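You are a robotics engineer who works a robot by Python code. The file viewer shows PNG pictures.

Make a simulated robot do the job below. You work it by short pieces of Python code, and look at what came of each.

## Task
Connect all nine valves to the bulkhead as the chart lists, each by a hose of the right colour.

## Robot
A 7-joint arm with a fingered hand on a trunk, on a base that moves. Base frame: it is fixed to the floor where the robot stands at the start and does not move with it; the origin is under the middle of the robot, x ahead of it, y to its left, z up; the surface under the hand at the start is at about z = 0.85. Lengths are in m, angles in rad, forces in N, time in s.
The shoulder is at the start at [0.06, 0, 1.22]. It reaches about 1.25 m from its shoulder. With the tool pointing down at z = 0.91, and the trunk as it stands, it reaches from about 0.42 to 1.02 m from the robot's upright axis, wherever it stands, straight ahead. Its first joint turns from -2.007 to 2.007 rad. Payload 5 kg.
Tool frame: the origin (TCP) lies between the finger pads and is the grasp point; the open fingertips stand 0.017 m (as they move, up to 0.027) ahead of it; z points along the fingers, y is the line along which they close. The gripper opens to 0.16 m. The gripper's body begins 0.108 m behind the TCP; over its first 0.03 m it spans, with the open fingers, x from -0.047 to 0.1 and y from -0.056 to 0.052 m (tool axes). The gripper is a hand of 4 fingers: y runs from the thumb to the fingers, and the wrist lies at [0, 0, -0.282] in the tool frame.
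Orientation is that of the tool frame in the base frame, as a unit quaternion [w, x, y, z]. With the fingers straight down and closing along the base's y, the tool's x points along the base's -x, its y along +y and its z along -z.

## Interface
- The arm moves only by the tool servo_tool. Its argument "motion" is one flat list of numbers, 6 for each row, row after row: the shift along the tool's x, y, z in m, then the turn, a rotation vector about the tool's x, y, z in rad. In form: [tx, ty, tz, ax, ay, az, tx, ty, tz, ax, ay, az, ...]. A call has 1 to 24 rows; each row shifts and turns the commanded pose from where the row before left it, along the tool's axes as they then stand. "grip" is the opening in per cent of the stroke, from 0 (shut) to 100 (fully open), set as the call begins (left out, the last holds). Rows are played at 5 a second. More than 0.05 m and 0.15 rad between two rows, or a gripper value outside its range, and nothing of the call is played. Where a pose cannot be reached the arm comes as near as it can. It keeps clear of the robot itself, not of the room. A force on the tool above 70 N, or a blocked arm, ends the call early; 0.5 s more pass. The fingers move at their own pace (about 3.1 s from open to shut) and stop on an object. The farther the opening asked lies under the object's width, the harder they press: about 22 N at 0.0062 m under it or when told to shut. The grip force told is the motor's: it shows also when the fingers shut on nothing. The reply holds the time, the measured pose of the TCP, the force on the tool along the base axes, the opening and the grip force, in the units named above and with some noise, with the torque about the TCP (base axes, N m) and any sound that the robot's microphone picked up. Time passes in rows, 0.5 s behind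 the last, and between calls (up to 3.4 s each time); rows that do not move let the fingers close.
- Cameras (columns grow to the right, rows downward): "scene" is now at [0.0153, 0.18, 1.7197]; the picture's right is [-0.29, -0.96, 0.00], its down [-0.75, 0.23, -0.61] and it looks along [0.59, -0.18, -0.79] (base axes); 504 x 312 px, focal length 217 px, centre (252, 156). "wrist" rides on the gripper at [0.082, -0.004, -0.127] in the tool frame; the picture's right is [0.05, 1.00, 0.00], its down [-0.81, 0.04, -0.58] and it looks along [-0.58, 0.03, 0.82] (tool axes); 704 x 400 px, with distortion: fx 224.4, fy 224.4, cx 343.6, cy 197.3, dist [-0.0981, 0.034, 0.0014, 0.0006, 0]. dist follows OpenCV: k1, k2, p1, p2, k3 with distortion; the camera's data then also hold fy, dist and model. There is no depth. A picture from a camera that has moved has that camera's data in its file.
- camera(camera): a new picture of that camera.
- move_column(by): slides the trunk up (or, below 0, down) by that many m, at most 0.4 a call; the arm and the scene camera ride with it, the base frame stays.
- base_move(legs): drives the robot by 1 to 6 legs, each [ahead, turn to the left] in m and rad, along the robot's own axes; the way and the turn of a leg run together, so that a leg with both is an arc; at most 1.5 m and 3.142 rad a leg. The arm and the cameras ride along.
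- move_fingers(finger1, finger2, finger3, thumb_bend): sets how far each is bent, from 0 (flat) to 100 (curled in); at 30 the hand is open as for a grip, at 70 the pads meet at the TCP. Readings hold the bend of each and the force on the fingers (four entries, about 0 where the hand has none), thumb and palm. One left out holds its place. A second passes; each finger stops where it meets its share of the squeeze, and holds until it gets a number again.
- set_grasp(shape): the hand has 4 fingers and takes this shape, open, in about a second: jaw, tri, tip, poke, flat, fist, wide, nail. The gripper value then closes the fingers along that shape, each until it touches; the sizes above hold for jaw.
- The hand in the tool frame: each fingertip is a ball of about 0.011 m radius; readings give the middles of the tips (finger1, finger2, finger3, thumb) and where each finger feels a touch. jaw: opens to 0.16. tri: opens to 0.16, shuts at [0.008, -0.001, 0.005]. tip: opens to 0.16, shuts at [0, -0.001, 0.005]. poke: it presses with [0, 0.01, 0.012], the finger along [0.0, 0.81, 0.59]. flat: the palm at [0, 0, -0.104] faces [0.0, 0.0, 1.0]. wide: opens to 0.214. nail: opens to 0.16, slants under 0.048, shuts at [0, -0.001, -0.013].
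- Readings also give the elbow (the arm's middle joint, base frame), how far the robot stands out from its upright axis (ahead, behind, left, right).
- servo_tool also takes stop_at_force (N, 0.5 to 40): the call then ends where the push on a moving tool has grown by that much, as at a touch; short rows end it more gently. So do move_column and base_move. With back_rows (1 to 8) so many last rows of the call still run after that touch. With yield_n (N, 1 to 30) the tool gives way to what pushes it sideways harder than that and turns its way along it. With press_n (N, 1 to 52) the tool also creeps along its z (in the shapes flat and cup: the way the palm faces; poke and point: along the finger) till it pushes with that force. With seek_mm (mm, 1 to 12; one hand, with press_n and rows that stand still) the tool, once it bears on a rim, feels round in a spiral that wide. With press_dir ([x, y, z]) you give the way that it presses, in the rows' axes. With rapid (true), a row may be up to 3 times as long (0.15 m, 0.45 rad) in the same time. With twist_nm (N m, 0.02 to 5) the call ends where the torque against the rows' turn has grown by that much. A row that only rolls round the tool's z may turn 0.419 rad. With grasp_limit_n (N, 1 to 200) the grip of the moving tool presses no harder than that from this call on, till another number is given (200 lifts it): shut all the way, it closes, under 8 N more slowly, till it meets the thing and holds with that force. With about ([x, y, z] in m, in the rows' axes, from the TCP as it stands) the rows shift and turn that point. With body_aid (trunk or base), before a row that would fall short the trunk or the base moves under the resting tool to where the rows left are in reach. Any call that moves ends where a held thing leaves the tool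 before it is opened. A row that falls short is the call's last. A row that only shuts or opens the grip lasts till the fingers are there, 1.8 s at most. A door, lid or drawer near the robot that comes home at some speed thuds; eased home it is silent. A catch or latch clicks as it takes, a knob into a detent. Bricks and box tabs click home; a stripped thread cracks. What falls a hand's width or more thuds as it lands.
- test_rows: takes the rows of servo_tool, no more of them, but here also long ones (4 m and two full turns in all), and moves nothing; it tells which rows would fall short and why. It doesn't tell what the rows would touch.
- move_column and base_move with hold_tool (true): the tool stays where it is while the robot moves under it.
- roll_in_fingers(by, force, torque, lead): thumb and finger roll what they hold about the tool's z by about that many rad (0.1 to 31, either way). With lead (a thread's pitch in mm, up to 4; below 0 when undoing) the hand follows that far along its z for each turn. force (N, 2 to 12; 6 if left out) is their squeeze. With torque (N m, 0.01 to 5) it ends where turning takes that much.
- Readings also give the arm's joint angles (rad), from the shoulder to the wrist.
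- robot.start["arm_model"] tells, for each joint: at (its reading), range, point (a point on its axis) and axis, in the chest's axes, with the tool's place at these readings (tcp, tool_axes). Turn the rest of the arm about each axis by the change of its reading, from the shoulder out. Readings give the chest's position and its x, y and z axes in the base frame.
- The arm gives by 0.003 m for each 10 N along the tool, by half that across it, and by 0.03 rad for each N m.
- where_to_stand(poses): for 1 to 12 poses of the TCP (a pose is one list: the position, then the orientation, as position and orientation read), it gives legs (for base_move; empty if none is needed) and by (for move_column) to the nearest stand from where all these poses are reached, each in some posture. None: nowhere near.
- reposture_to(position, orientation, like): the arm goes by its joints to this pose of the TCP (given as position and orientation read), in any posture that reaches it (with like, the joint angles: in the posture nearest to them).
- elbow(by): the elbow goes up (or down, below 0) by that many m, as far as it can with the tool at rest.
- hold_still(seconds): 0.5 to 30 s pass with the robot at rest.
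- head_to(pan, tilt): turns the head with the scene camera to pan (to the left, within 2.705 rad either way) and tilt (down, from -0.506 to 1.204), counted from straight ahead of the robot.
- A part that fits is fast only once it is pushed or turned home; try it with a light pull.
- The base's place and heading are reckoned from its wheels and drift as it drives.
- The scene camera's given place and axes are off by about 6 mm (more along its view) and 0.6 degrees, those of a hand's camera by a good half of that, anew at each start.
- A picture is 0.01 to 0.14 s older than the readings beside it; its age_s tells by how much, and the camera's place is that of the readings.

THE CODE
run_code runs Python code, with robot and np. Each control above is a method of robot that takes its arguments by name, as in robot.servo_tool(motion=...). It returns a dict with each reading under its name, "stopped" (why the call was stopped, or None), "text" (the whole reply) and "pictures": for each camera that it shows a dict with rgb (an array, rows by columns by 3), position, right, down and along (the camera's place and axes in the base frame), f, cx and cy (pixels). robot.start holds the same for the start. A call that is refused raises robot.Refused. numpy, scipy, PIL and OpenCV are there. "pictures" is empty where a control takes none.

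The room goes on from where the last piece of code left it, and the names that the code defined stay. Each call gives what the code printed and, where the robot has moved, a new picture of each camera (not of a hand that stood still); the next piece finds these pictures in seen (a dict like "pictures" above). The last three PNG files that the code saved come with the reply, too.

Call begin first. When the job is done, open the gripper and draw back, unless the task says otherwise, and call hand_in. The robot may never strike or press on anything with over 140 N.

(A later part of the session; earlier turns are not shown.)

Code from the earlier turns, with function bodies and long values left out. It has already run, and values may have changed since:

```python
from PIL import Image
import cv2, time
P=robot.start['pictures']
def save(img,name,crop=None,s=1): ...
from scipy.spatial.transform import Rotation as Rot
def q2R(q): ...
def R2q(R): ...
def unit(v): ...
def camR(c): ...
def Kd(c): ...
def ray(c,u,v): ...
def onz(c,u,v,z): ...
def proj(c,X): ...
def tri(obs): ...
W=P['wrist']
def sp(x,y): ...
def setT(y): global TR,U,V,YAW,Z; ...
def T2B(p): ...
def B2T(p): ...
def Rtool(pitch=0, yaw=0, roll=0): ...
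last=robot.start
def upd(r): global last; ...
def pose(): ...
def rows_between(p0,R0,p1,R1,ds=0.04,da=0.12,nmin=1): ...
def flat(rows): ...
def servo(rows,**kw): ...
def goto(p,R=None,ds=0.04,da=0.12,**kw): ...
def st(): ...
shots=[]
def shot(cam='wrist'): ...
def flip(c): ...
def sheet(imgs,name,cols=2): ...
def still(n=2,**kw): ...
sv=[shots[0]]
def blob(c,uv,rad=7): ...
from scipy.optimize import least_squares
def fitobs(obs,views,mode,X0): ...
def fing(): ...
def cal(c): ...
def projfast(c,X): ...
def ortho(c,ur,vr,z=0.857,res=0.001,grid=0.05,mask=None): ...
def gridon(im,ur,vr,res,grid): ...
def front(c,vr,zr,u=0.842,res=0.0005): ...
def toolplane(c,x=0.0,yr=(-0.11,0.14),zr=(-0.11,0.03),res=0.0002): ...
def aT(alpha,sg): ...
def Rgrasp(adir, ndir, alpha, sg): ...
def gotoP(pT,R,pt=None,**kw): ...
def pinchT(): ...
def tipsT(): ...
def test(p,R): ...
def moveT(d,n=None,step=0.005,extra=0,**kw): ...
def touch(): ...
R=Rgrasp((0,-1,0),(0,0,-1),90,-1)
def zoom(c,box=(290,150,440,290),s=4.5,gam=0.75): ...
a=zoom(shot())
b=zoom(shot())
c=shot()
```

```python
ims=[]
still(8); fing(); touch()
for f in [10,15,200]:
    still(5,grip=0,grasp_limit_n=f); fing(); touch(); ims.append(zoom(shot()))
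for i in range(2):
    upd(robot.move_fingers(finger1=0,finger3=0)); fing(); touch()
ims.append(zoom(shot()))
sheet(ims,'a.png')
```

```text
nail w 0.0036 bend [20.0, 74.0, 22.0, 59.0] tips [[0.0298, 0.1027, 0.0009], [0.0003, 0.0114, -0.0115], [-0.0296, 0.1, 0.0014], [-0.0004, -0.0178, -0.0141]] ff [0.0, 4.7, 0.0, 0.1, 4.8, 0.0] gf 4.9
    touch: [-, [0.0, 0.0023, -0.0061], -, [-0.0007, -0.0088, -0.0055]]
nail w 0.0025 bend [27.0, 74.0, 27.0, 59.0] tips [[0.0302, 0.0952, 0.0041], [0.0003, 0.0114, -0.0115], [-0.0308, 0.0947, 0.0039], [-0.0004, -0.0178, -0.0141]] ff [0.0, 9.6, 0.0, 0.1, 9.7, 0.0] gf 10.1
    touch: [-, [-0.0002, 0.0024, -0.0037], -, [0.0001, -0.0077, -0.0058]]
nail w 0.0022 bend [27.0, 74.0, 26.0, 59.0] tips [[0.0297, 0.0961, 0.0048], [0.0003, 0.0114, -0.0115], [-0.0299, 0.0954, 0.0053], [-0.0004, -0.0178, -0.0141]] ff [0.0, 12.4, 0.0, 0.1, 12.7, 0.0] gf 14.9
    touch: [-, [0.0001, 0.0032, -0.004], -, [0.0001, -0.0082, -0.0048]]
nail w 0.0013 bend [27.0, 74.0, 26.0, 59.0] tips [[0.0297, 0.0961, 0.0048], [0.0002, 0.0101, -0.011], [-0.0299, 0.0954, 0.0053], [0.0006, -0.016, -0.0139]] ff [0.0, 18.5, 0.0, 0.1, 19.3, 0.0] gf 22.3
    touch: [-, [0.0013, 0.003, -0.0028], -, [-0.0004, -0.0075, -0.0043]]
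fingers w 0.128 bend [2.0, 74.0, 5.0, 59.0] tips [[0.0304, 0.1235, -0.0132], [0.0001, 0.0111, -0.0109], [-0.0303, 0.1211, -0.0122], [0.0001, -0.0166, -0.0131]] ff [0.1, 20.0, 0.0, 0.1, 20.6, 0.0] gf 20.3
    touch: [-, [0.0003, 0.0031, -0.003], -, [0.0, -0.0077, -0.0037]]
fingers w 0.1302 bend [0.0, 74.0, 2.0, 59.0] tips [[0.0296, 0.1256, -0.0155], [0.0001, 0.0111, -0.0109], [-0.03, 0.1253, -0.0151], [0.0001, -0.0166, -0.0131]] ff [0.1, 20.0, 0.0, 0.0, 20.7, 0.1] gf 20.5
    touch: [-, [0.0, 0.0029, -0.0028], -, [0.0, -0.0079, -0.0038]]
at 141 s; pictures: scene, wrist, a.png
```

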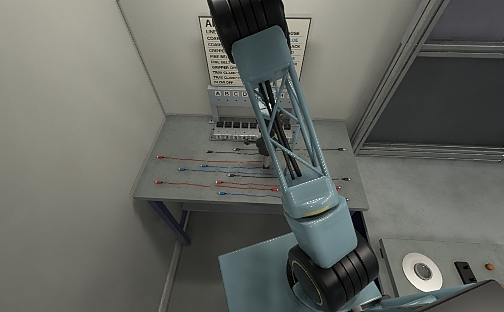

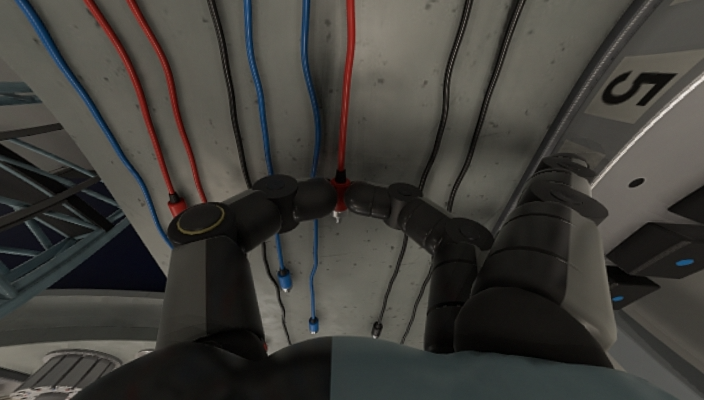

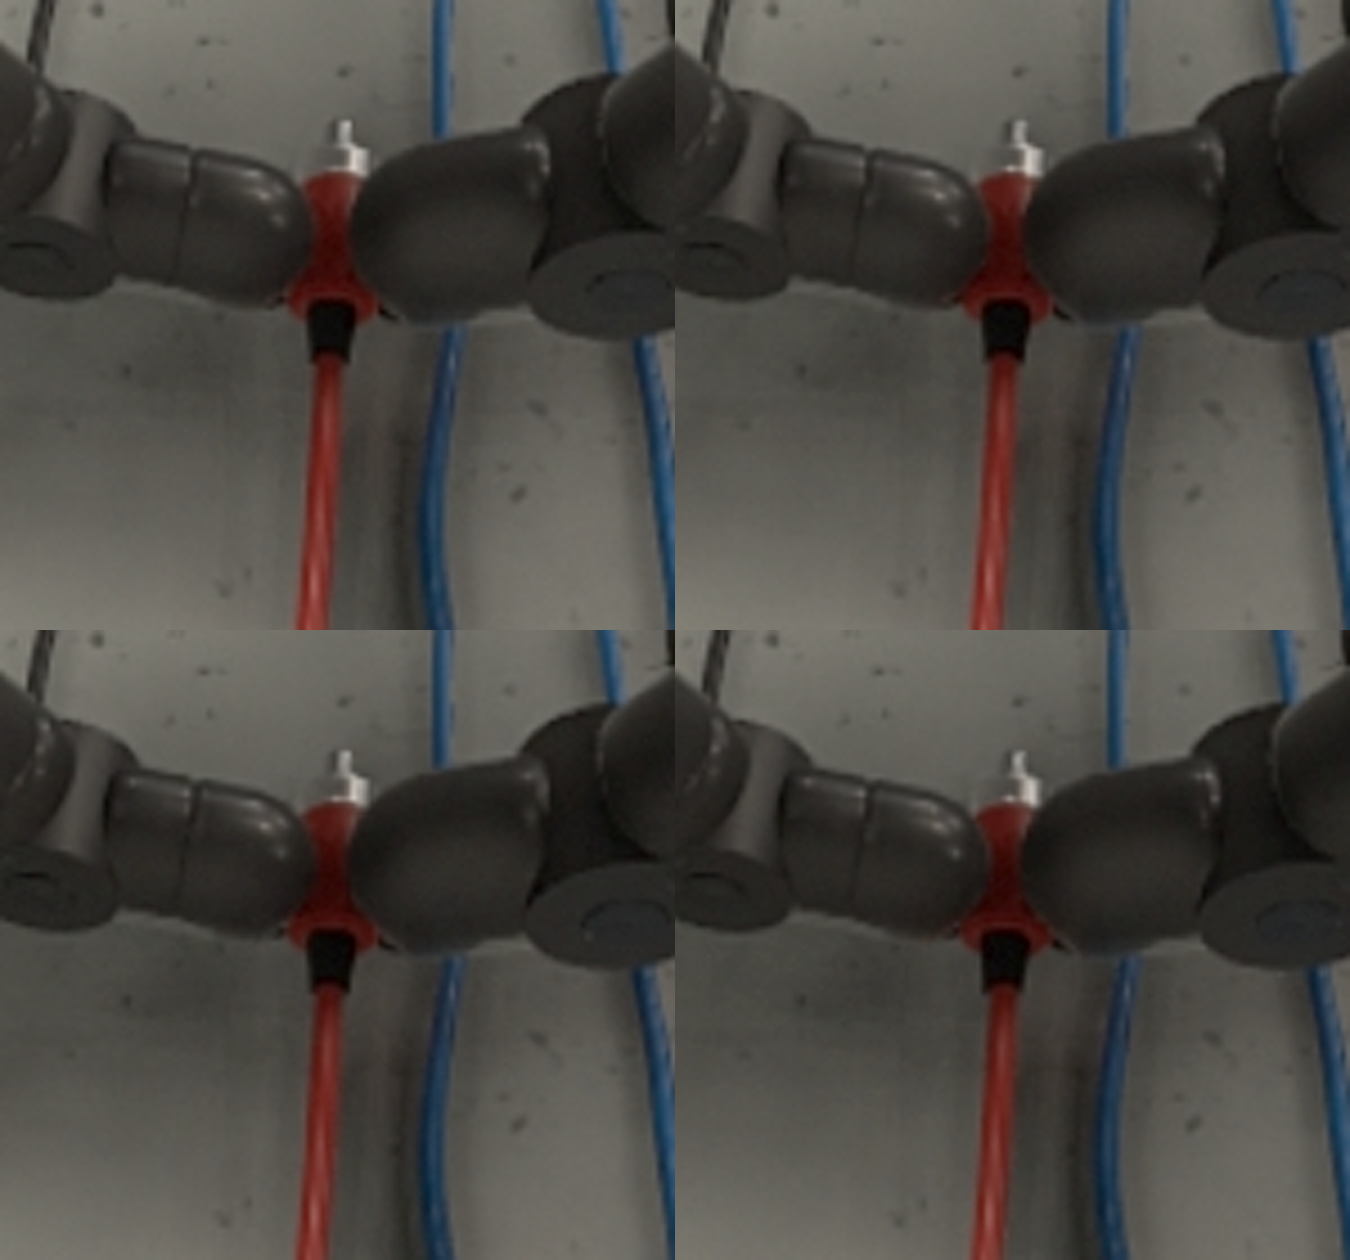

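```python
# set-back of chart: compare rectified views at several depths
from scipy.optimize import minimize_scalar
def front0(c,vr,zr,u,res=0.001):
    c=cal(c)
    zs=np.arange(zr[1],zr[0],-res);vs=np.arange(vr[1],vr[0],-res)
    X=zs[:,None,None]*Z+vs[None,:,None]*V+u*U
    m=np.clip(projfast(c,X),-10,2000).astype(np.float32)
    return cv2.remap(c['rgb'],m[...,0],m[...,1],cv2.INTER_CUBIC).astype(float).mean(2)
for (a,b,vr,zr) in [(sv[2],sv[8],(0.03,0.16),(1.10,1.20)),(sv[4],sv[8],(0.28,0.41),(1.10,1.16)),(sv[0],sv[8],(0.03,0.16),(1.10,1.20))]:
    sc=[]
    us=np.arange(0.83,0.93,0.002)
    for u in us:
        A=front0(a,vr,zr,u);B=front0(b,vr,zr,u); sc.append(np.corrcoef(A.ravel(),B.ravel())[0,1])
    print(us[np.argmax(sc)],np.max(sc))
save(flip(sv[7]),'a.png',(270,0,680,330),3)
save(P['wrist']['rgb'][::-1,::-1],'b.png',(230,40,400,260),4)
```

```text
0.86 0.59643921417268
0.864 0.7592699406404074
0.86 0.8969323868389519
at 141 s; pictures: a.png, b.png
```

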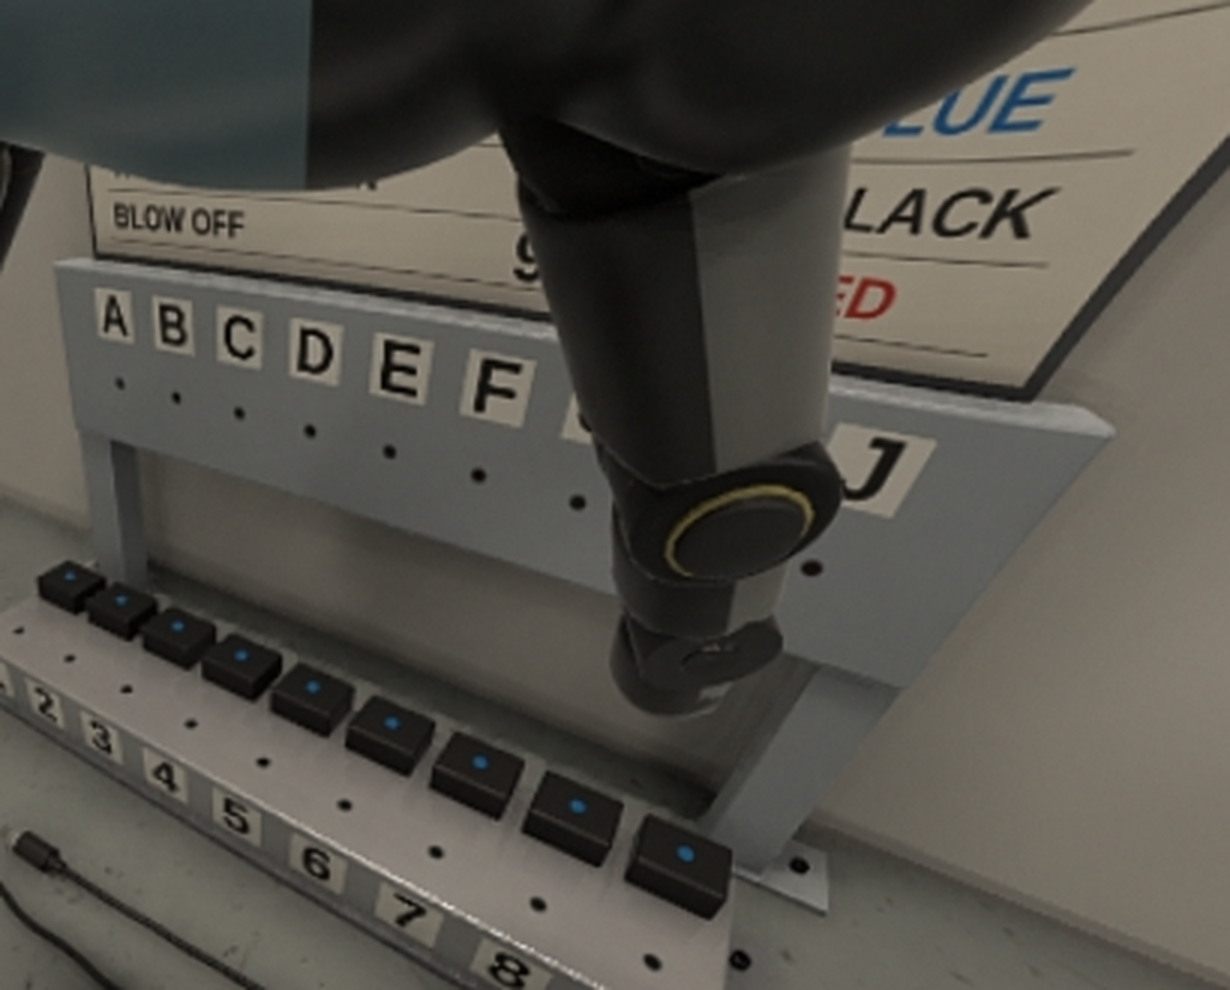

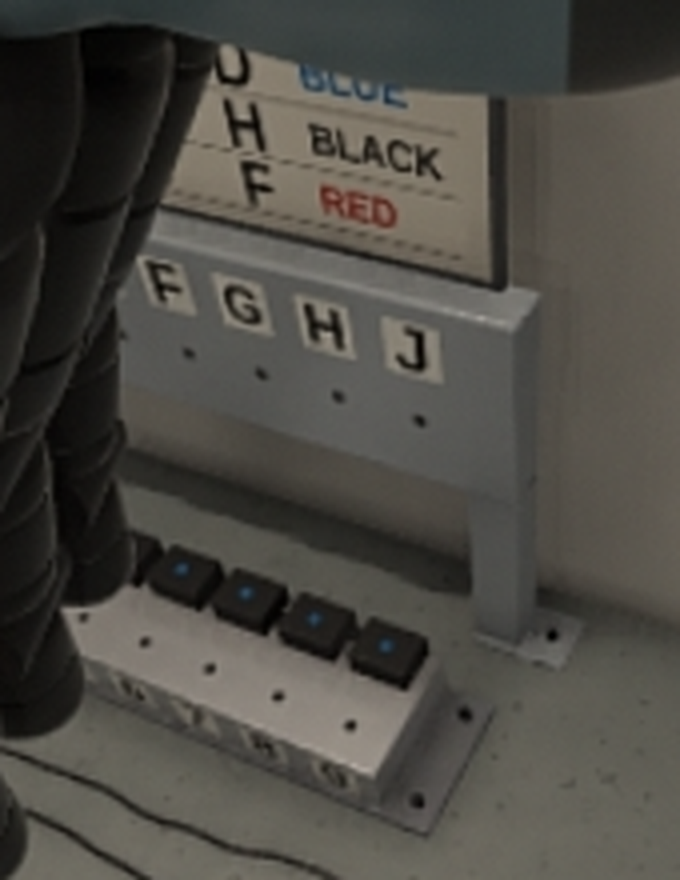

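```python
PINCH=np.array([0,-0.0025,-0.0025])
def rolled(ndir,adir,deg):
    return Rot.from_rotvec(np.radians(deg)*unit(adir)).as_matrix()@np.array(ndir,float)
c0=shot(); ims=[zoom(c0)]
for sgn in [1,-1]:
    Rr=Rgrasp((0,-1,0),rolled((0,0,-1),(0,-1,0),4*sgn),70,-1)
    if Rr[2,1]>0: break
print(sgn,B2T(Rr.T))
gotoP((0.572,0.149,0.872),Rr); st(); print(pinchT(),tipsT())
for i in range(9):
    r=moveT((0,0,-0.002),n=1,extra=1)
    print(pinchT(),B2T(last['ft_force']).round(1),last['finger forces']); touch()
    if last['ft_force'][2]>12: break
ims.append(zoom(shot()))
moveT((0,0,0.02),step=0.005,extra=2); fing(); touch()
c1=shot(); ims.append(zoom(c1))
sheet(ims,'a.png')
```

```text
1 [[ 0.0239  0.9397 -0.3412]
 [ 0.9976 -0.      0.0698]
 [ 0.0655 -0.342  -0.9374]]
T pos [0.5735 0.1471 0.869 ] z [ 0.072  -0.3419 -0.937 ] x [ 0.0237  0.9397 -0.3411] F [ 0.1 -0.9  0.3] w 0.1302 gf 20.9 q [-0.69  0.93 -0.76  2.1   0.58  0.45 -0.04]
[0.5708 0.148  0.8712] [[0.6983 0.1805 0.8829]
 [0.5838 0.151  0.88  ]
 [0.6966 0.1244 0.9029]
 [0.556  0.1516 0.88  ]]
[0.5719 0.1502 0.8683] [0.3 0.5 0.1] [0.1, 20.5, 0.0, 0.1, 20.7, 0.1]
    touch: [-, [0.0001, 0.0025, -0.0042], -, [-0.0002, -0.0084, -0.0039]]
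[0.5724 0.1494 0.8671] [ 0.2 -0.2  0.3] [0.0, 20.5, 0.0, 0.1, 20.7, 0.0]
    touch: [-, [-0.0001, 0.0029, -0.003], -, [0.0009, -0.0077, -0.0038]]
[0.5737 0.1474 0.8643] [ 0.8  0.4 -0.2] [0.0, 20.4, 0.0, 0.0, 20.8, 0.0]
    touch: [-, [0.0, 0.0021, -0.0034], -, [0.0, -0.0081, -0.0037]]
[0.5735 0.1481 0.8632] [0.3 0.1 0. ] [0.1, 20.6, 0.1, 0.1, 20.7, 0.1]
    touch: [-, [-0.0007, 0.0028, -0.0031], -, [0.0006, -0.0081, -0.0044]]
[0.572  0.1481 0.8599] [-0.2 -0.3  0.6] [0.0, 20.5, 0.0, 0.0, 20.8, 0.0]
    touch: [-, [0.0003, 0.0034, -0.0031], -, [-0.0004, -0.0078, -0.0039]]
[0.5718 0.1494 0.8597] [0.3 0.  0.4] [0.1, 20.6, 0.0, 0.1, 20.8, 0.0]
    touch: [-, [-0.0003, 0.0029, -0.0024], -, [0.0004, -0.0084, -0.0044]]
[0.5714 0.1488 0.8568] [ 0.1 -0.1  0.5] [0.1, 20.6, 0.1, 0.0, 20.9, 0.0]
    touch: [-, [-0.0003, 0.0032, -0.0037], -, [0.0001, -0.007, -0.004]]
[0.5715 0.1488 0.8565] [-1.  -0.3  5.8] [0.0, 21.3, 0.0, 0.0, 22.1, 0.0]
    touch: [-, [-0.002, 0.0033, -0.0039], -, [-0.001, -0.0079, -0.0051]]
[0.5724 0.1488 0.8557] [-0.4 -1.4  8.9] [0.0, 23.6, 0.0, 0.1, 24.3, 0.1]
    touch: [-, [-0.0025, 0.004, -0.0053], -, [-0.0008, -0.0067, -0.0061]]
fingers w 0.1299 bend [0.0, 74.0, 2.0, 86.0] tips [[0.0296, 0.1256, -0.0155], [0.0001, 0.0111, -0.0109], [-0.03, 0.1253, -0.0151], [0.0, -0.0163, -0.0145]] ff [0.1, 22.9, 0.0, 0.0, 23.2, 0.1] gf 22.8
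    touch: [-, [0.0002, 0.0034, -0.0043], -, [-0.0014, -0.0073, -0.0052]]
at 149 s; pictures: scene, wrist, a.png
```

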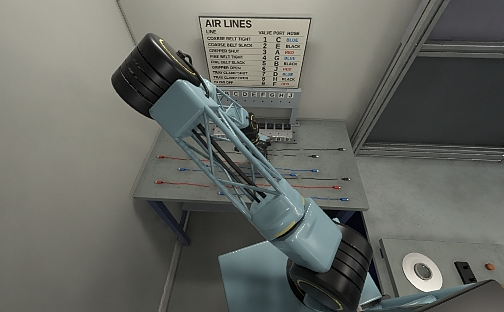

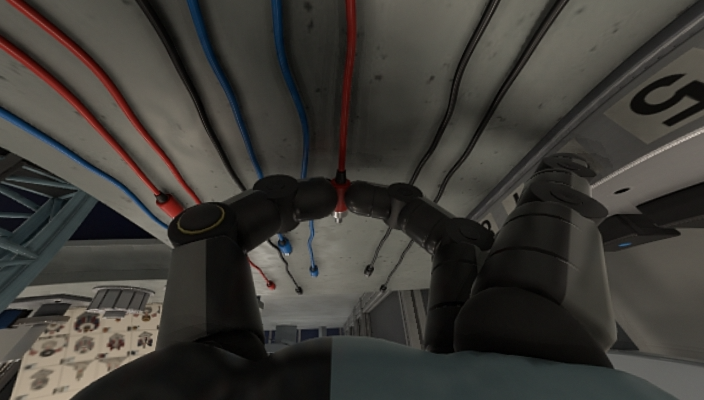

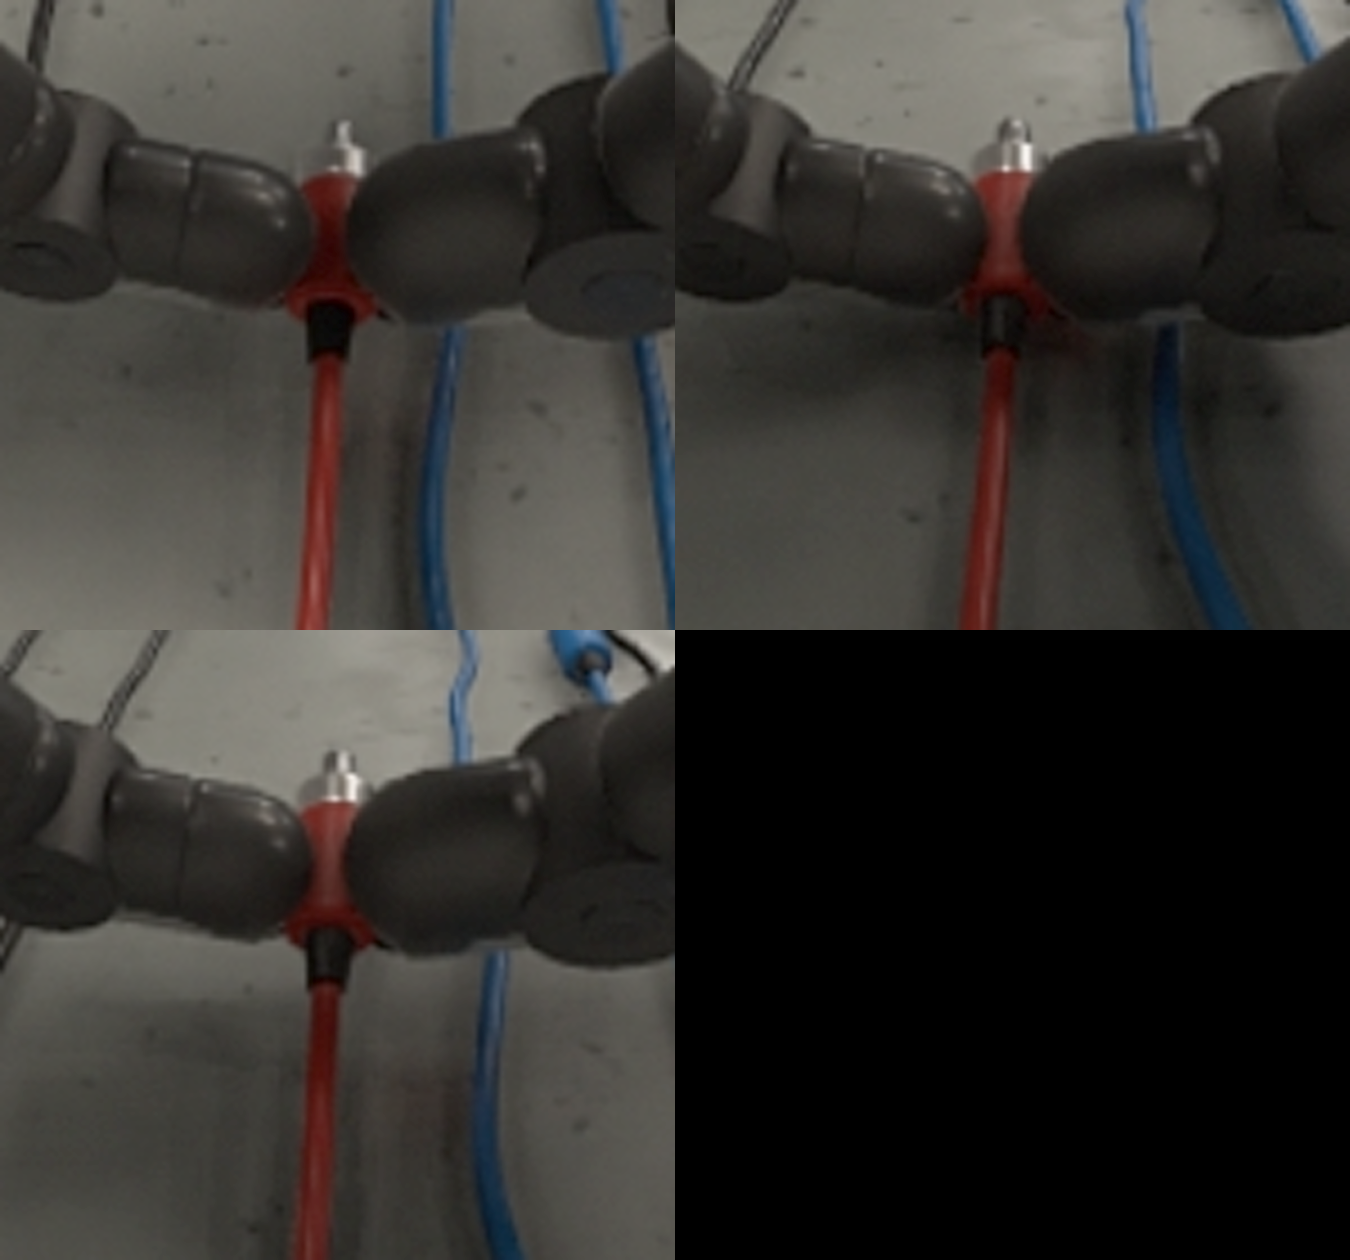

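```python
def chain(pts,n=6):
    out=[]
    for a,b in zip(pts[:-1],pts[1:]):
        for t in np.linspace(0,1,n): out.append(np.array(a)*(1-t)+np.array(b)*t)
    return np.array(out)
def boxpts(x,y,z,n=4):
    return np.array([[a,b,c,0] for a in np.linspace(*x,n) for b in np.linspace(*y,n) for c in np.linspace(*z,n)])
HAND=dict(f2=chain([(0,.011,-.011,.0095),(0,.036,-.019,.012),(0,.058,-.053,.013),(0,.035,-.11,.013)]),
 th=chain([(0,-.0165,-.014,.0125),(0,-.041,-.018,.014),(0,-.066,-.055,.016),(0,-.035,-.11,.016)]),
 f1=chain([(.03,.125,-.015,.009),(.03,.108,-.035,.011),(.03,.035,-.11,.013)],8),
 f3=chain([(-.03,.125,-.015,.009),(-.03,.108,-.035,.011),(-.03,.035,-.11,.013)],8),
 palm=boxpts((-.049,.049),(-.056,.056),(-.167,-.104)),cam=boxpts((.05,.1),(-.03,.025),(-.16,-.108)),
 wrist=chain([(0,0,-.2,.045),(0,0,-.282,.06)]))
ENV=dict(table=((.365,.92),(-.295,.735),(.7,.85)),manif=((.717,.82),(.013,.425),(.85,.8965)),base=((.711,.83),(-.016,.455),(.85,.857)),sol=((.771,.802),(.02,.42),(.89,.913)),
 plate=((.842,.872),(-.007,.445),(.983,1.087)),legL=((.842,.872),(.415,.445),(.85,.99)),legR=((.842,.872),(-.007,.023),(.85,.99)),chart=((.86,.875),(.01,.43),(1.087,1.45)),
 back=((.92,1.2),(-.4,1),(0,3)),left=((-1,1.2),(.735,1),(0,3)))
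def clear(p,R,env=None):
    out=[]
    for h,A in HAND.items():
        X=B2T(p+A[:,:3]@R.T)
        for e,b in (env or ENV).items():
            b=np.array(b); d=np.maximum(b[:,0]-X,X-b[:,1])
            dist=np.linalg.norm(np.maximum(d,0),axis=1)+np.minimum(d.max(1),0)-A[:,3]
            out.append((round(float(dist.min()),4),h,e))
    return sorted(out)
def pathclear(p1,R1,p0=None,R0=None,n=25):
    if p0 is None: p0,R0=pose()
    rv=Rot.from_matrix(R0.T@R1).as_rotvec()
    return min(clear(p0+(p1-p0)*t,R0@Rot.from_rotvec(rv*t).as_matrix())[0]+(round(t,2),) for t in np.linspace(0,1,n))
HVT=np.array([[0.7388,0.3996-0.045*i,0.8965] for i in range(9)])
HBT=np.array([[0.8421,0.3986-0.045*i,1.0213] for i in range(9)])
def Rvalve(yaw=-15,t=5):
    y=np.radians(yaw)
    return Rgrasp((0,0,-1),(np.cos(y),np.sin(y),0),90-t,-1)
def Rbulk(psi=45,t=10):
    s=np.radians(psi)
    return Rgrasp((1,0,0),(0,np.sin(s),-np.cos(s)),90-t,-1)
PINCH=np.array([0,-0.0025,-0.0035])
for t in [0,5,10]:
    R=Rvalve(-18,t); p=T2B(HVT[8]+[0,0,0.017])-R@PINCH; print(t,clear(p,R)[:6])
for psi in [35,45,60]:
  for t in [0,5,10,15]:
    R=Rbulk(psi,t); p=T2B(HBT[4]-[0.018,0,0])-R@PINCH; print(psi,t,clear(p,R)[:5])
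gotoP((0.58,0.12,1.0),Rgrasp((0,-1,0),(0,0,-1),90,-1)); st(); touch()
R=Rvalve(-18,5); print(B2T(R.T))
print(test(T2B((0.64,0.04,1.0)),R))
c=shot('scene'); save(c['rgb'],'a.png',(130,60,370,220),5)
```

```text
0 [(0.0015, 'th', 'manif'), (0.0035, 'wrist', 'table'), (0.0056, 'f2', 'manif'), (0.0145, 'palm', 'table'), (0.0201, 'th', 'sol'), (0.0205, 'f3', 'table')]
5 [(0.0043, 'th', 'manif'), (0.0068, 'f2', 'manif'), (0.0201, 'th', 'sol'), (0.0234, 'palm', 'table'), (0.0254, 'f3', 'table'), (0.0278, 'wrist', 'table')]
10 [(0.0055, 'th', 'manif'), (0.008, 'f2', 'manif'), (0.02, 'th', 'sol'), (0.027, 'f3', 'table'), (0.0327, 'palm', 'table'), (0.0339, 'f2', 'sol')]
35 0 [(-0.0241, 'wrist', 'chart'), (-0.0071, 'f3', 'chart'), (-0.0019, 'palm', 'chart'), (0.0011, 'palm', 'plate'), (0.0019, 'th', 'plate')]
35 5 [(-0.0078, 'palm', 'plate'), (-0.0042, 'palm', 'chart'), (-0.0022, 'f3', 'chart'), (0.0002, 'wrist', 'chart'), (0.0052, 'th', 'plate')]
35 10 [(-0.0083, 'palm', 'plate'), (-0.0006, 'f3', 'chart'), (0.0051, 'palm', 'chart'), (0.0064, 'th', 'plate'), (0.0086, 'f2', 'plate')]
35 15 [(-0.0034, 'palm', 'plate'), (0.0009, 'f3', 'chart'), (0.0077, 'th', 'plate'), (0.0099, 'f2', 'plate'), (0.0139, 'f3', 'plate')]
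45 0 [(-0.0241, 'wrist', 'chart'), (-0.0071, 'f3', 'chart'), (-0.0019, 'palm', 'chart'), (0.0011, 'palm', 'plate'), (0.0019, 'th', 'plate')]
45 5 [(-0.0097, 'palm', 'plate'), (-0.0042, 'palm', 'chart'), (-0.0022, 'f3', 'chart'), (0.0002, 'wrist', 'chart'), (0.0052, 'th', 'plate')]
45 10 [(-0.0129, 'palm', 'plate'), (-0.0006, 'f3', 'chart'), (0.0051, 'palm', 'chart'), (0.0064, 'th', 'plate'), (0.0086, 'f2', 'plate')]
45 15 [(-0.0034, 'palm', 'plate'), (0.0009, 'f3', 'chart'), (0.0077, 'th', 'plate'), (0.0099, 'f2', 'plate'), (0.0146, 'palm', 'chart')]
60 0 [(-0.018, 'wrist', 'chart'), (-0.0071, 'f3', 'chart'), (-0.0059, 'wrist', 'plate'), (-0.0019, 'palm', 'chart'), (0.0011, 'palm', 'plate')]
60 5 [(-0.0133, 'palm', 'plate'), (-0.0042, 'palm', 'chart'), (-0.0022, 'f3', 'chart'), (0.0034, 'wrist', 'chart'), (0.0041, 'wrist', 'plate')]
60 10 [(-0.0129, 'palm', 'plate'), (-0.0006, 'f3', 'chart'), (0.0051, 'palm', 'chart'), (0.0064, 'th', 'plate'), (0.0086, 'f2', 'plate')]
60 15 [(-0.0034, 'palm', 'plate'), (0.0009, 'f3', 'chart'), (0.0077, 'th', 'plate'), (0.0099, 'f2', 'plate'), (0.0146, 'f3', 'plate')]
T pos [0.5831 0.1205 0.9965] z [ 0.0005 -0.0028 -1.    ] x [-0.0063  1.     -0.0028] F [-0.2 -0.4 -0.5] w 0.1299 gf 23.0 q [-0.4   0.56 -0.68  2.14  0.59  0.64 -0.35]
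    touch: [-, [0.0004, 0.0031, -0.0034], -, [-0.0003, -0.0068, -0.0046]]
[[ 0.0829 -0.0269  0.9962]
 [-0.309  -0.9511  0.    ]
 [ 0.9474 -0.3078 -0.0872]]
would fall short: row 7, 8, 9, 10, 11, 12 (row 7: joint 4 at its end (1 is at the shoulder); short by 0.007 m and 0.192 rad; another posture of the arm reaches the last pose; with body_aid the robot looks for a place from which the rows are in reach)
fingertips at the last pose, as now bent (base frame): [[0.524, -0.277, 1.031], [0.598, -0.188, 1.001], [0.522, -0.273, 0.971], [0.613, -0.165, 1.001]]
at 151 s; pictures: scene, wrist, a.png
```

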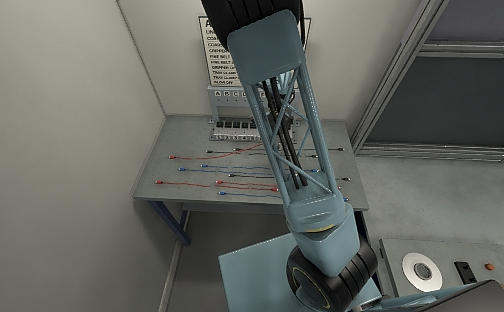

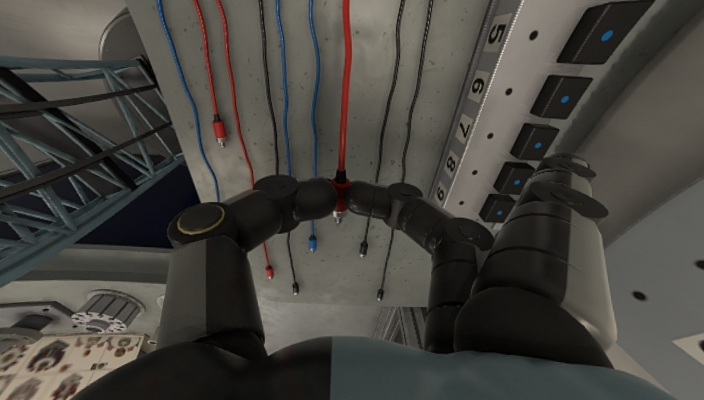

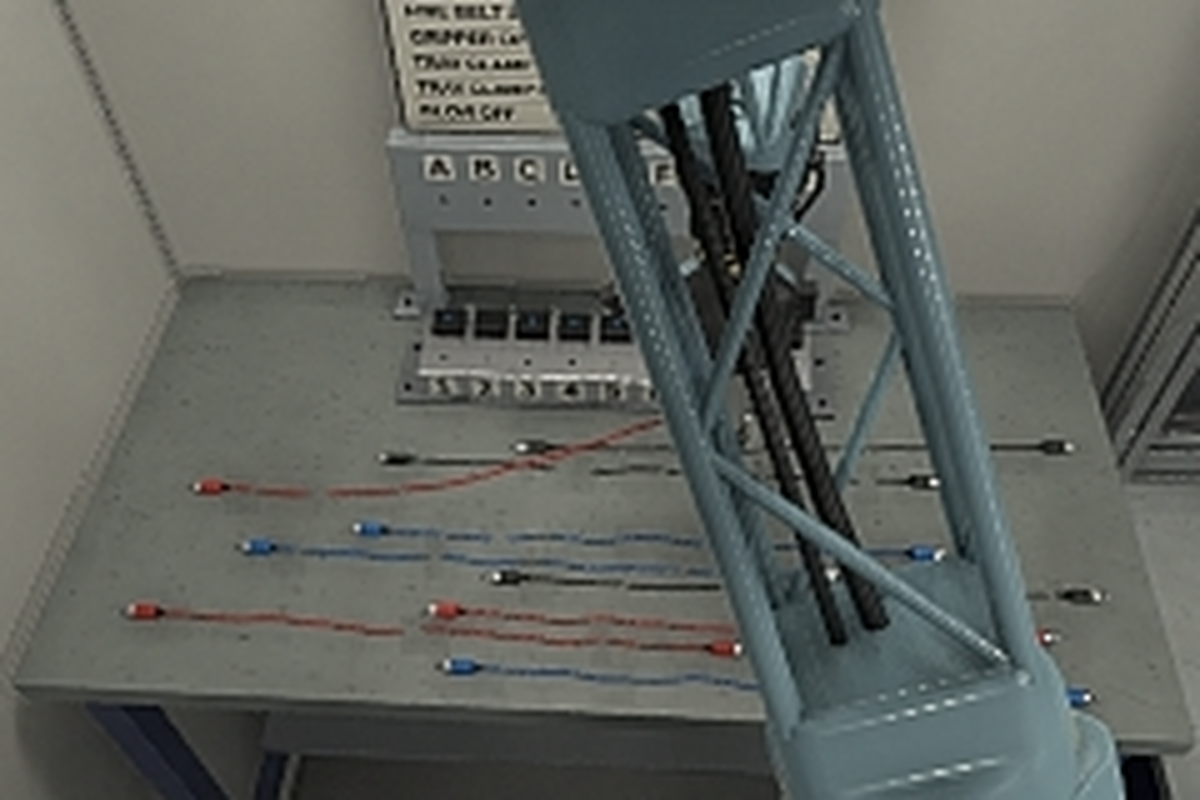

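```python
def PP(pT,R,pt=None): return (T2B(pT)-R@(PINCH if pt is None else pt),R)
def testpath(poses,verbose=True):
    p0,R0=pose(); rows=[]; n=max(1,24//len(poses)); cl=[]
    for p,R in poses:
        rows+=rows_between(p0,R0,p,R,ds=10,da=10,nmin=n); cl.append(pathclear(p,R,p0,R0)); p0,R0=p,R
    t=robot.test_rows(motion=flat(rows))['text'].split('\n')[0]
    if verbose: print(t,cl)
    return t.startswith('every'),min(cl)
def gopath(poses,ds=0.03,da=0.1,**kw):
    p0,R0=pose(); rows=[]
    for p,R in poses:
        rows+=rows_between(p0,R0,p,R,ds,da); p0,R0=p,R
    for i in range(0,len(rows),24):
        r=servo(rows[i:i+24],**kw)
        if r.get('stopped'): break
    p1,R1=pose()
    e=np.linalg.norm(p1-p0);ea=np.linalg.norm(Rot.from_matrix(R1.T@R0).as_rotvec())
    if e>0.004 or ea>0.03: print('gopath err',B2T(p1-p0),ea)
    return r
Rv=Rvalve(-18,5)
for path in [[PP((0.73,0.04,0.97),Rv)],
             [PP((0.68,0.06,1.0),Rtool(0,-90-108)),PP((0.73,0.04,0.97),Rv)],
             [PP((0.66,0.06,1.0),Rtool(0,-140)),PP((0.70,0.05,0.99),Rvalve(-18,50)),PP((0.73,0.04,0.97),Rv)]]:
    testpath(path)
```

```text
every row is in reach [(0.0583, 'th', 'sol', np.float64(1.0))]
every row is in reach [(0.061, 'cam', 'plate', np.float64(1.0)), (0.0583, 'th', 'sol', np.float64(1.0))]
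every row is in reach [(0.0688, 'f1', 'plate', np.float64(0.96)), (0.0689, 'f1', 'plate', np.float64(0.0)), (0.0583, 'th', 'sol', np.float64(1.0))]
at 151 s; pictures: scene, wrist
```

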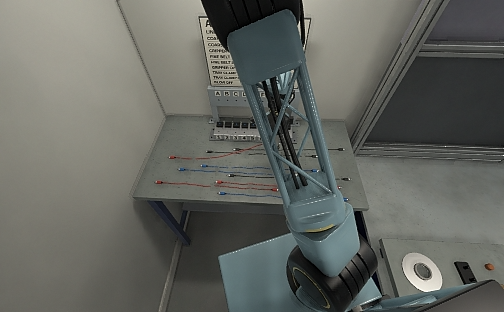

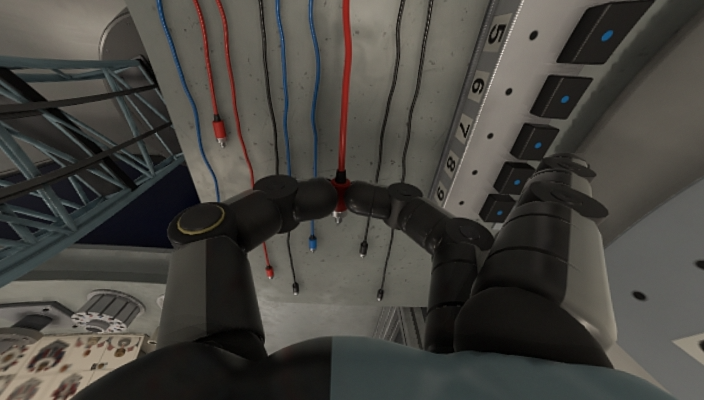

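```python
gopath([PP((0.73,0.04,0.97),Rv)]); st(); touch()
c=shot(); s_=shot('scene')
save(c['rgb'],'a.png',None,2); save(s_['rgb'],'b.png',(130,60,370,220),5)
```

```text
T pos [0.7316 0.0329 0.9695] z [ 0.9452 -0.3139 -0.0899] x [ 0.0839 -0.0325  0.9959] F [0.6 0.3 0.4] w 0.1298 gf 21.9 q [ 0.27  1.    0.16  2.29  0.5  -1.66  1.52]
    touch: [-, [-0.0006, 0.0033, -0.004], -, [-0.0003, -0.0069, -0.0057]]
at 161 s; pictures: scene, wrist, a.png, b.png
```

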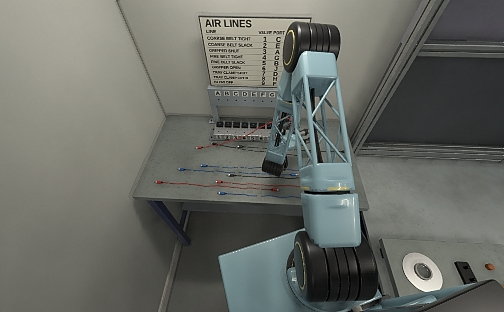

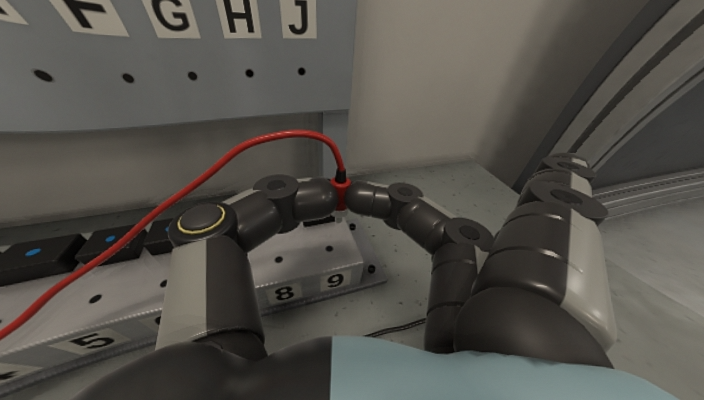

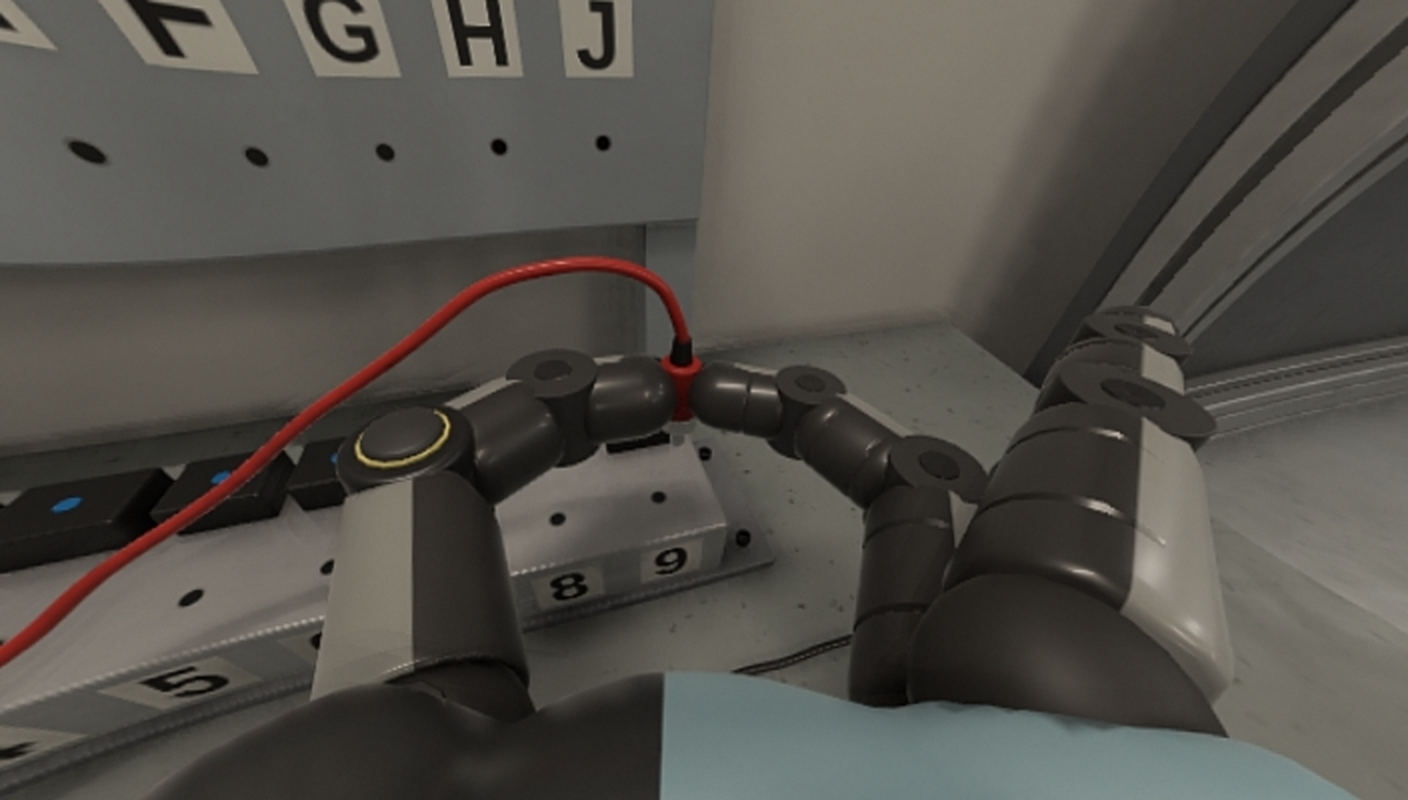

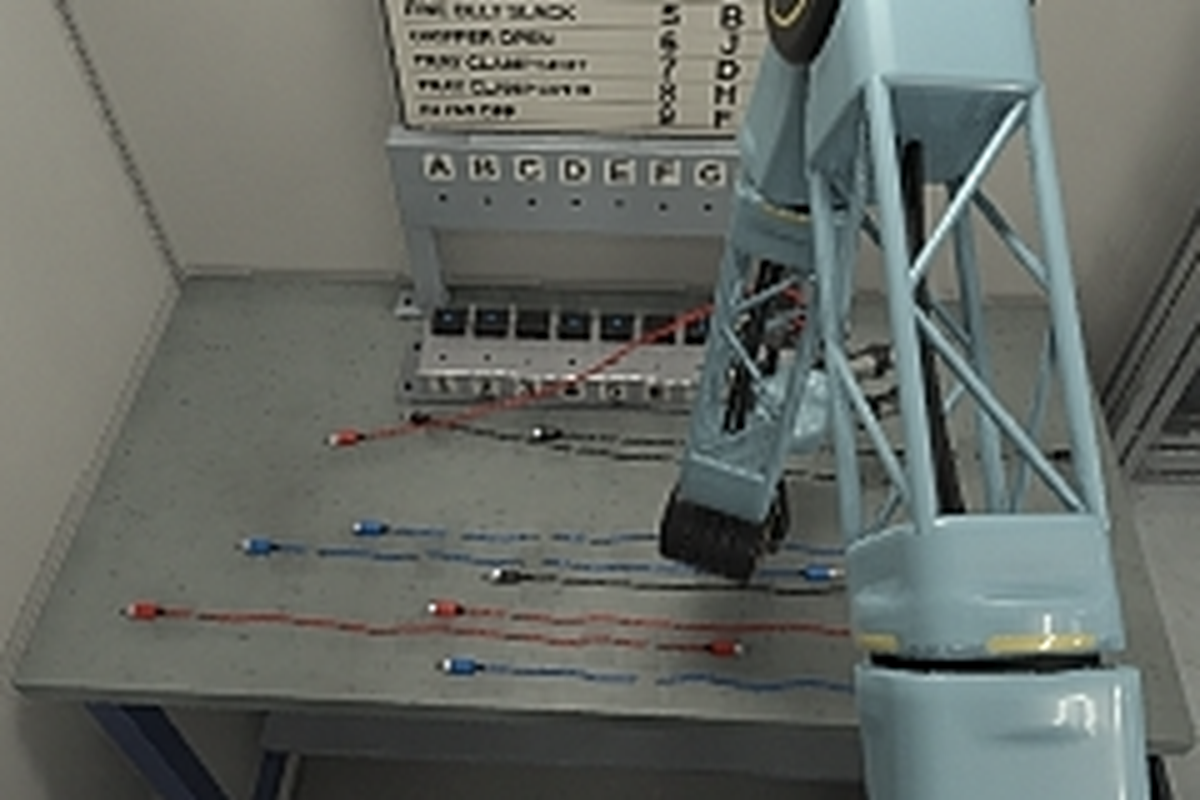

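```python
wv=[cal(c) for c in shots if c['rgb'].shape[1]==704]
PCT=np.mean([(c['position']-c['tp'])@c['tR'] for c in wv],0); RCT=Rot.from_matrix([c['tR'].T@camR(c) for c in wv]).mean().as_matrix()
print(PCT,RCT.T, np.std([(c['position']-c['tp'])@c['tR'] for c in wv],0))
CT=dict(position=PCT,right=RCT[:,0],down=RCT[:,1],along=RCT[:,2],f=224.4,fy=224.4,cx=343.6,cy=197.3,dist=W['dist'])
def campose(c):
    c=cal(c); R=camR(c)@RCT.T; return c['position']-R@PCT,R
def circ(cen,ax,r,n=40):
    ax=unit(ax); e1=unit(np.cross(ax,[0.3,0.5,0.8])); e2=np.cross(ax,e1); t=np.linspace(0,2*np.pi,n)
    return cen+r*(np.cos(t)[:,None]*e1+np.sin(t)[:,None]*e2)
STEM=0.0095
def plugrings(face,a):
    return [circ(face+a*d,a,r) for d,r in [(STEM,0.002),(0,0.0065),(-0.006,0.0065),(-0.0255,0.0065),(-0.033,0.0025)]]
def overlay(c,curves,box=(300,150,390,250),s=8,gam=0.75,cols=None):
    im=cv2.resize(c['rgb'][box[1]:box[3],box[0]:box[2]],None,fx=s,fy=s,interpolation=cv2.INTER_CUBIC)
    im=np.clip(255*(im/255.)**gam,0,255).astype(np.uint8)
    for k,uv in enumerate(curves):
        p=(np.asarray(uv)+0.5-np.array(box[:2]))*s-0.5
        cv2.polylines(im,[np.round(np.clip(p,-1e4,1e4)*16).astype(np.int32)],False,(0,255,0) if cols is None else cols[k],1,cv2.LINE_AA,4)
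    return im
gotoP((0.7388,0.0396,0.8965+0.027+0.008),Rv); still(1); st(); touch()
c=shot(); cc=cal(c)
face=PINCH+np.array([-0.017,0,0]); a=np.array([-1.,0,0])
cur=[proj(CT,r) for r in plugrings(face,a)]+[proj(cc,circ(T2B(HVT[8]),Z,0.0033)),proj(cc,circ(T2B(HVT[7]),Z,0.0033))]
ft=np.array(last['fingertips'])
cur+=[proj(CT,circ(ft[1],ft[1]-PCT,0.0095)),proj(CT,circ(ft[3],ft[3]-PCT,0.0125))]
box=(280,155,390,255)
sheet([overlay(c,[],box,6),overlay(c,cur,box,6)],'a.png')
print(B2T(campose(c)[0]-c['tp']))
```

```text
[ 0.0816 -0.003  -0.1287] [[ 0.0537  0.9985  0.0082]
 [-0.8164  0.0486 -0.5754]
 [-0.575   0.0241  0.8178]] [0.0011 0.0009 0.0007]
T pos [0.7409 0.0355 0.9294] z [ 0.9483 -0.3045 -0.0893] x [ 0.0867 -0.0221  0.996 ] F [-0.2  0.6 -1.3] w 0.1298 gf 22.3 q [ 0.26  1.09  0.14  2.22  0.48 -1.69  1.53]
    touch: [-, [0.0007, 0.0037, -0.0042], -, [-0.0003, -0.0068, -0.0047]]
[ 0.0016 -0.0016  0.0013]
at 167 s; pictures: scene, wrist, a.png
```

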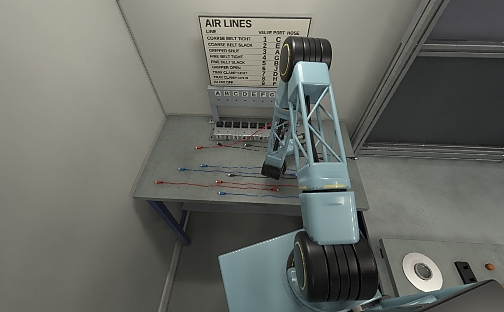

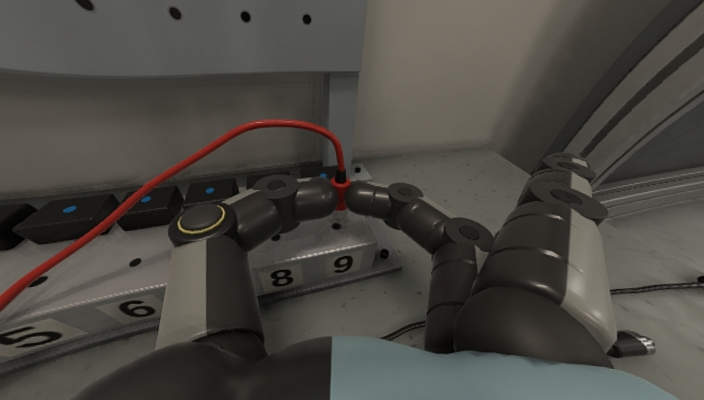

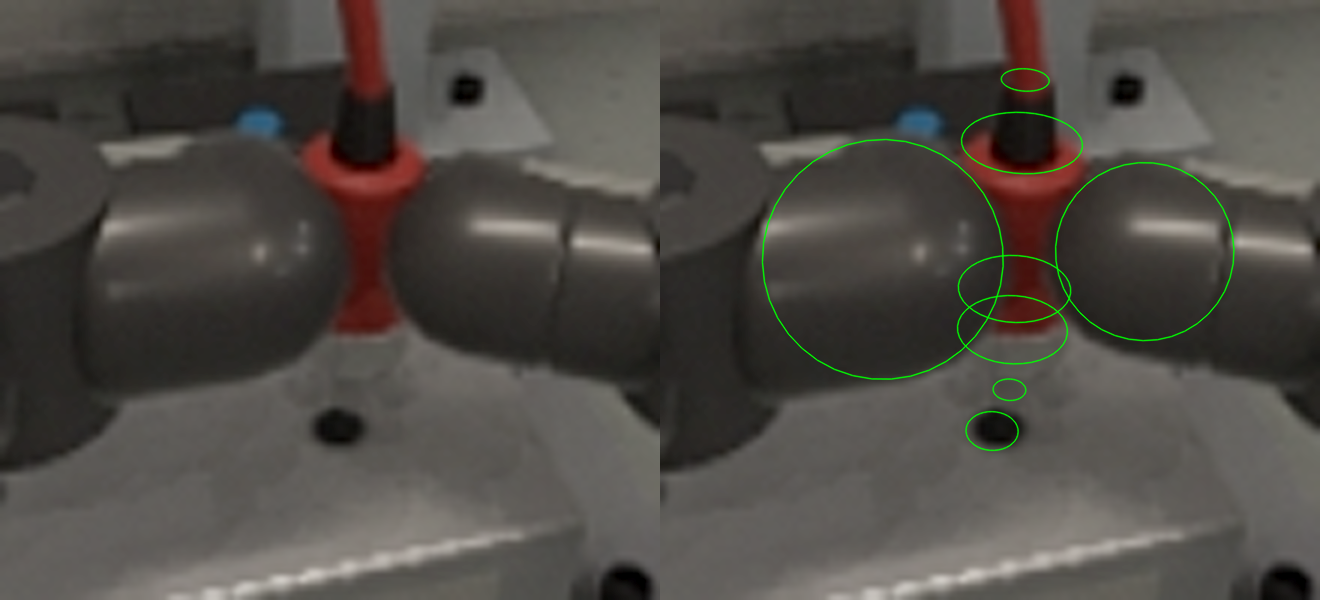

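```python
def blob2(c,X,nrm,search=4):
    # centroid of the dark hole near its predicted place; None if not clean
    g=c['rgb'].astype(float).mean(2)
    if ((X-c['position'])@c['along'])<0.03: return None
    ring=projfast(c,circ(X,nrm,0.0033,16)); uv=projfast(c,X)
    ex=np.abs(ring-uv).max(0)
    m=int(np.ceil(ex.max()+search+4))
    if not(m<uv[0]<704-m-1 and m<uv[1]<400-m-1) or ex.max()>12: return None
    gb=cv2.GaussianBlur(g,(0,0),max(0.8,ex.min()*0.6))
    x0,y0=np.round(uv).astype(int)
    w=gb[y0-search:y0+search+1,x0-search:x0+search+1]
    j,i=np.unravel_index(w.argmin(),w.shape); x0+=i-search;y0+=j-search
    a,b=int(np.ceil(ex[0]+2.5)),int(np.ceil(ex[1]+2.5))
    w=g[y0-b:y0+b+1,x0-a:x0+a+1]
    rg=np.r_[w[0],w[-1],w[:,0],w[:,-1]]; bg=np.median(rg)
    col=c['rgb'][y0-b:y0+b+1,x0-a:x0+a+1].astype(float)
    if bg<45 or rg.min()<0.66*bg or w.min()>0.55*bg or (col.max(2)-col.min(2)).max()>30: return None
    wt=np.clip(bg*0.85-w,0,None)
    yy,xx=np.mgrid[-b:b+1,-a:a+1]
    return np.array([x0+(wt*xx).sum()/wt.sum(),y0+(wt*yy).sum()/wt.sum()])
def refine(c,verbose=True):
    c=cal(c); pts=[];uvs=[];nm=[]
    for i in range(9):
        for X,n,name in [(T2B(HVT[i]),Z,str(i+1)),(T2B(HBT[i]),U,'ABCDEFGHJ'[i])]:
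            b=blob2(c,X,n)
            if b is not None: pts.append(X);uvs.append(b);nm.append(name)
    if not pts:
        if verbose: print('refine: no holes')
        return c
    pts=np.array(pts);uvs=np.array(uvs);R0=camR(c)
    def mk(x):
        R=Rot.from_rotvec(x[3:]).as_matrix()@R0
        d=dict(c); d.update(position=c['position']+x[:3],right=R[:,0],down=R[:,1],along=R[:,2]); return d
    def f(x): return np.r_[(projfast(mk(x),pts)-uvs).ravel()/0.35,x[:3]/0.0012,x[3:]/0.004]
    s=least_squares(f,np.zeros(6),loss='soft_l1',x_scale=0.001)
    if verbose: print('refine',''.join(nm),'res',(np.abs(s.fun[:-6]).max()*0.35).round(2),'d',B2T(s.x[:3]),s.x[3:])
    return mk(s.x)
TIP=np.array([-0.0275,-0.002,-0.0045])
def tipnow(c,v=True):
    p,R=campose(refine(c,v)); return B2T(p+R@TIP)
for it in range(3):
    c=shot(); t=tipnow(c); e=HVT[8]+[0,0,0.004]-t; print('tip-hole',t-HVT[8],'reading',B2T(c['tp']+c['tR']@TIP)-HVT[8])
    if np.linalg.norm(e[:2])<0.0004: break
    moveT(e,n=2,extra=1)
cr=refine(c); face=TIP-a*STEM
cur=[proj(CT,r) for r in plugrings(face,a)]+[proj(cr,circ(T2B(HVT[8]),Z,0.0033))]
sheet([overlay(c,[],box,6),overlay(c,cur,box,6)],'a.png')
```

```text
refine 6H9J res 0.59 d [-0.0003  0.0002 -0.0002] [ 0.0025 -0.0016 -0.001 ]
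tip-hole [-0.0025 -0.0013  0.007 ] reading [-0.0039 -0.0002  0.0059]
refine 69J res 0.6 d [-0.0003  0.0005 -0.0003] [ 0.0006 -0.002   0.0002]
tip-hole [-0.     -0.      0.0044] reading [-0.0016  0.0033  0.0027]
refine 69J res 0.6 d [-0.0003  0.0005 -0.0003] [ 0.0006 -0.002   0.0002]
at 168 s; pictures: scene, wrist, a.png
```

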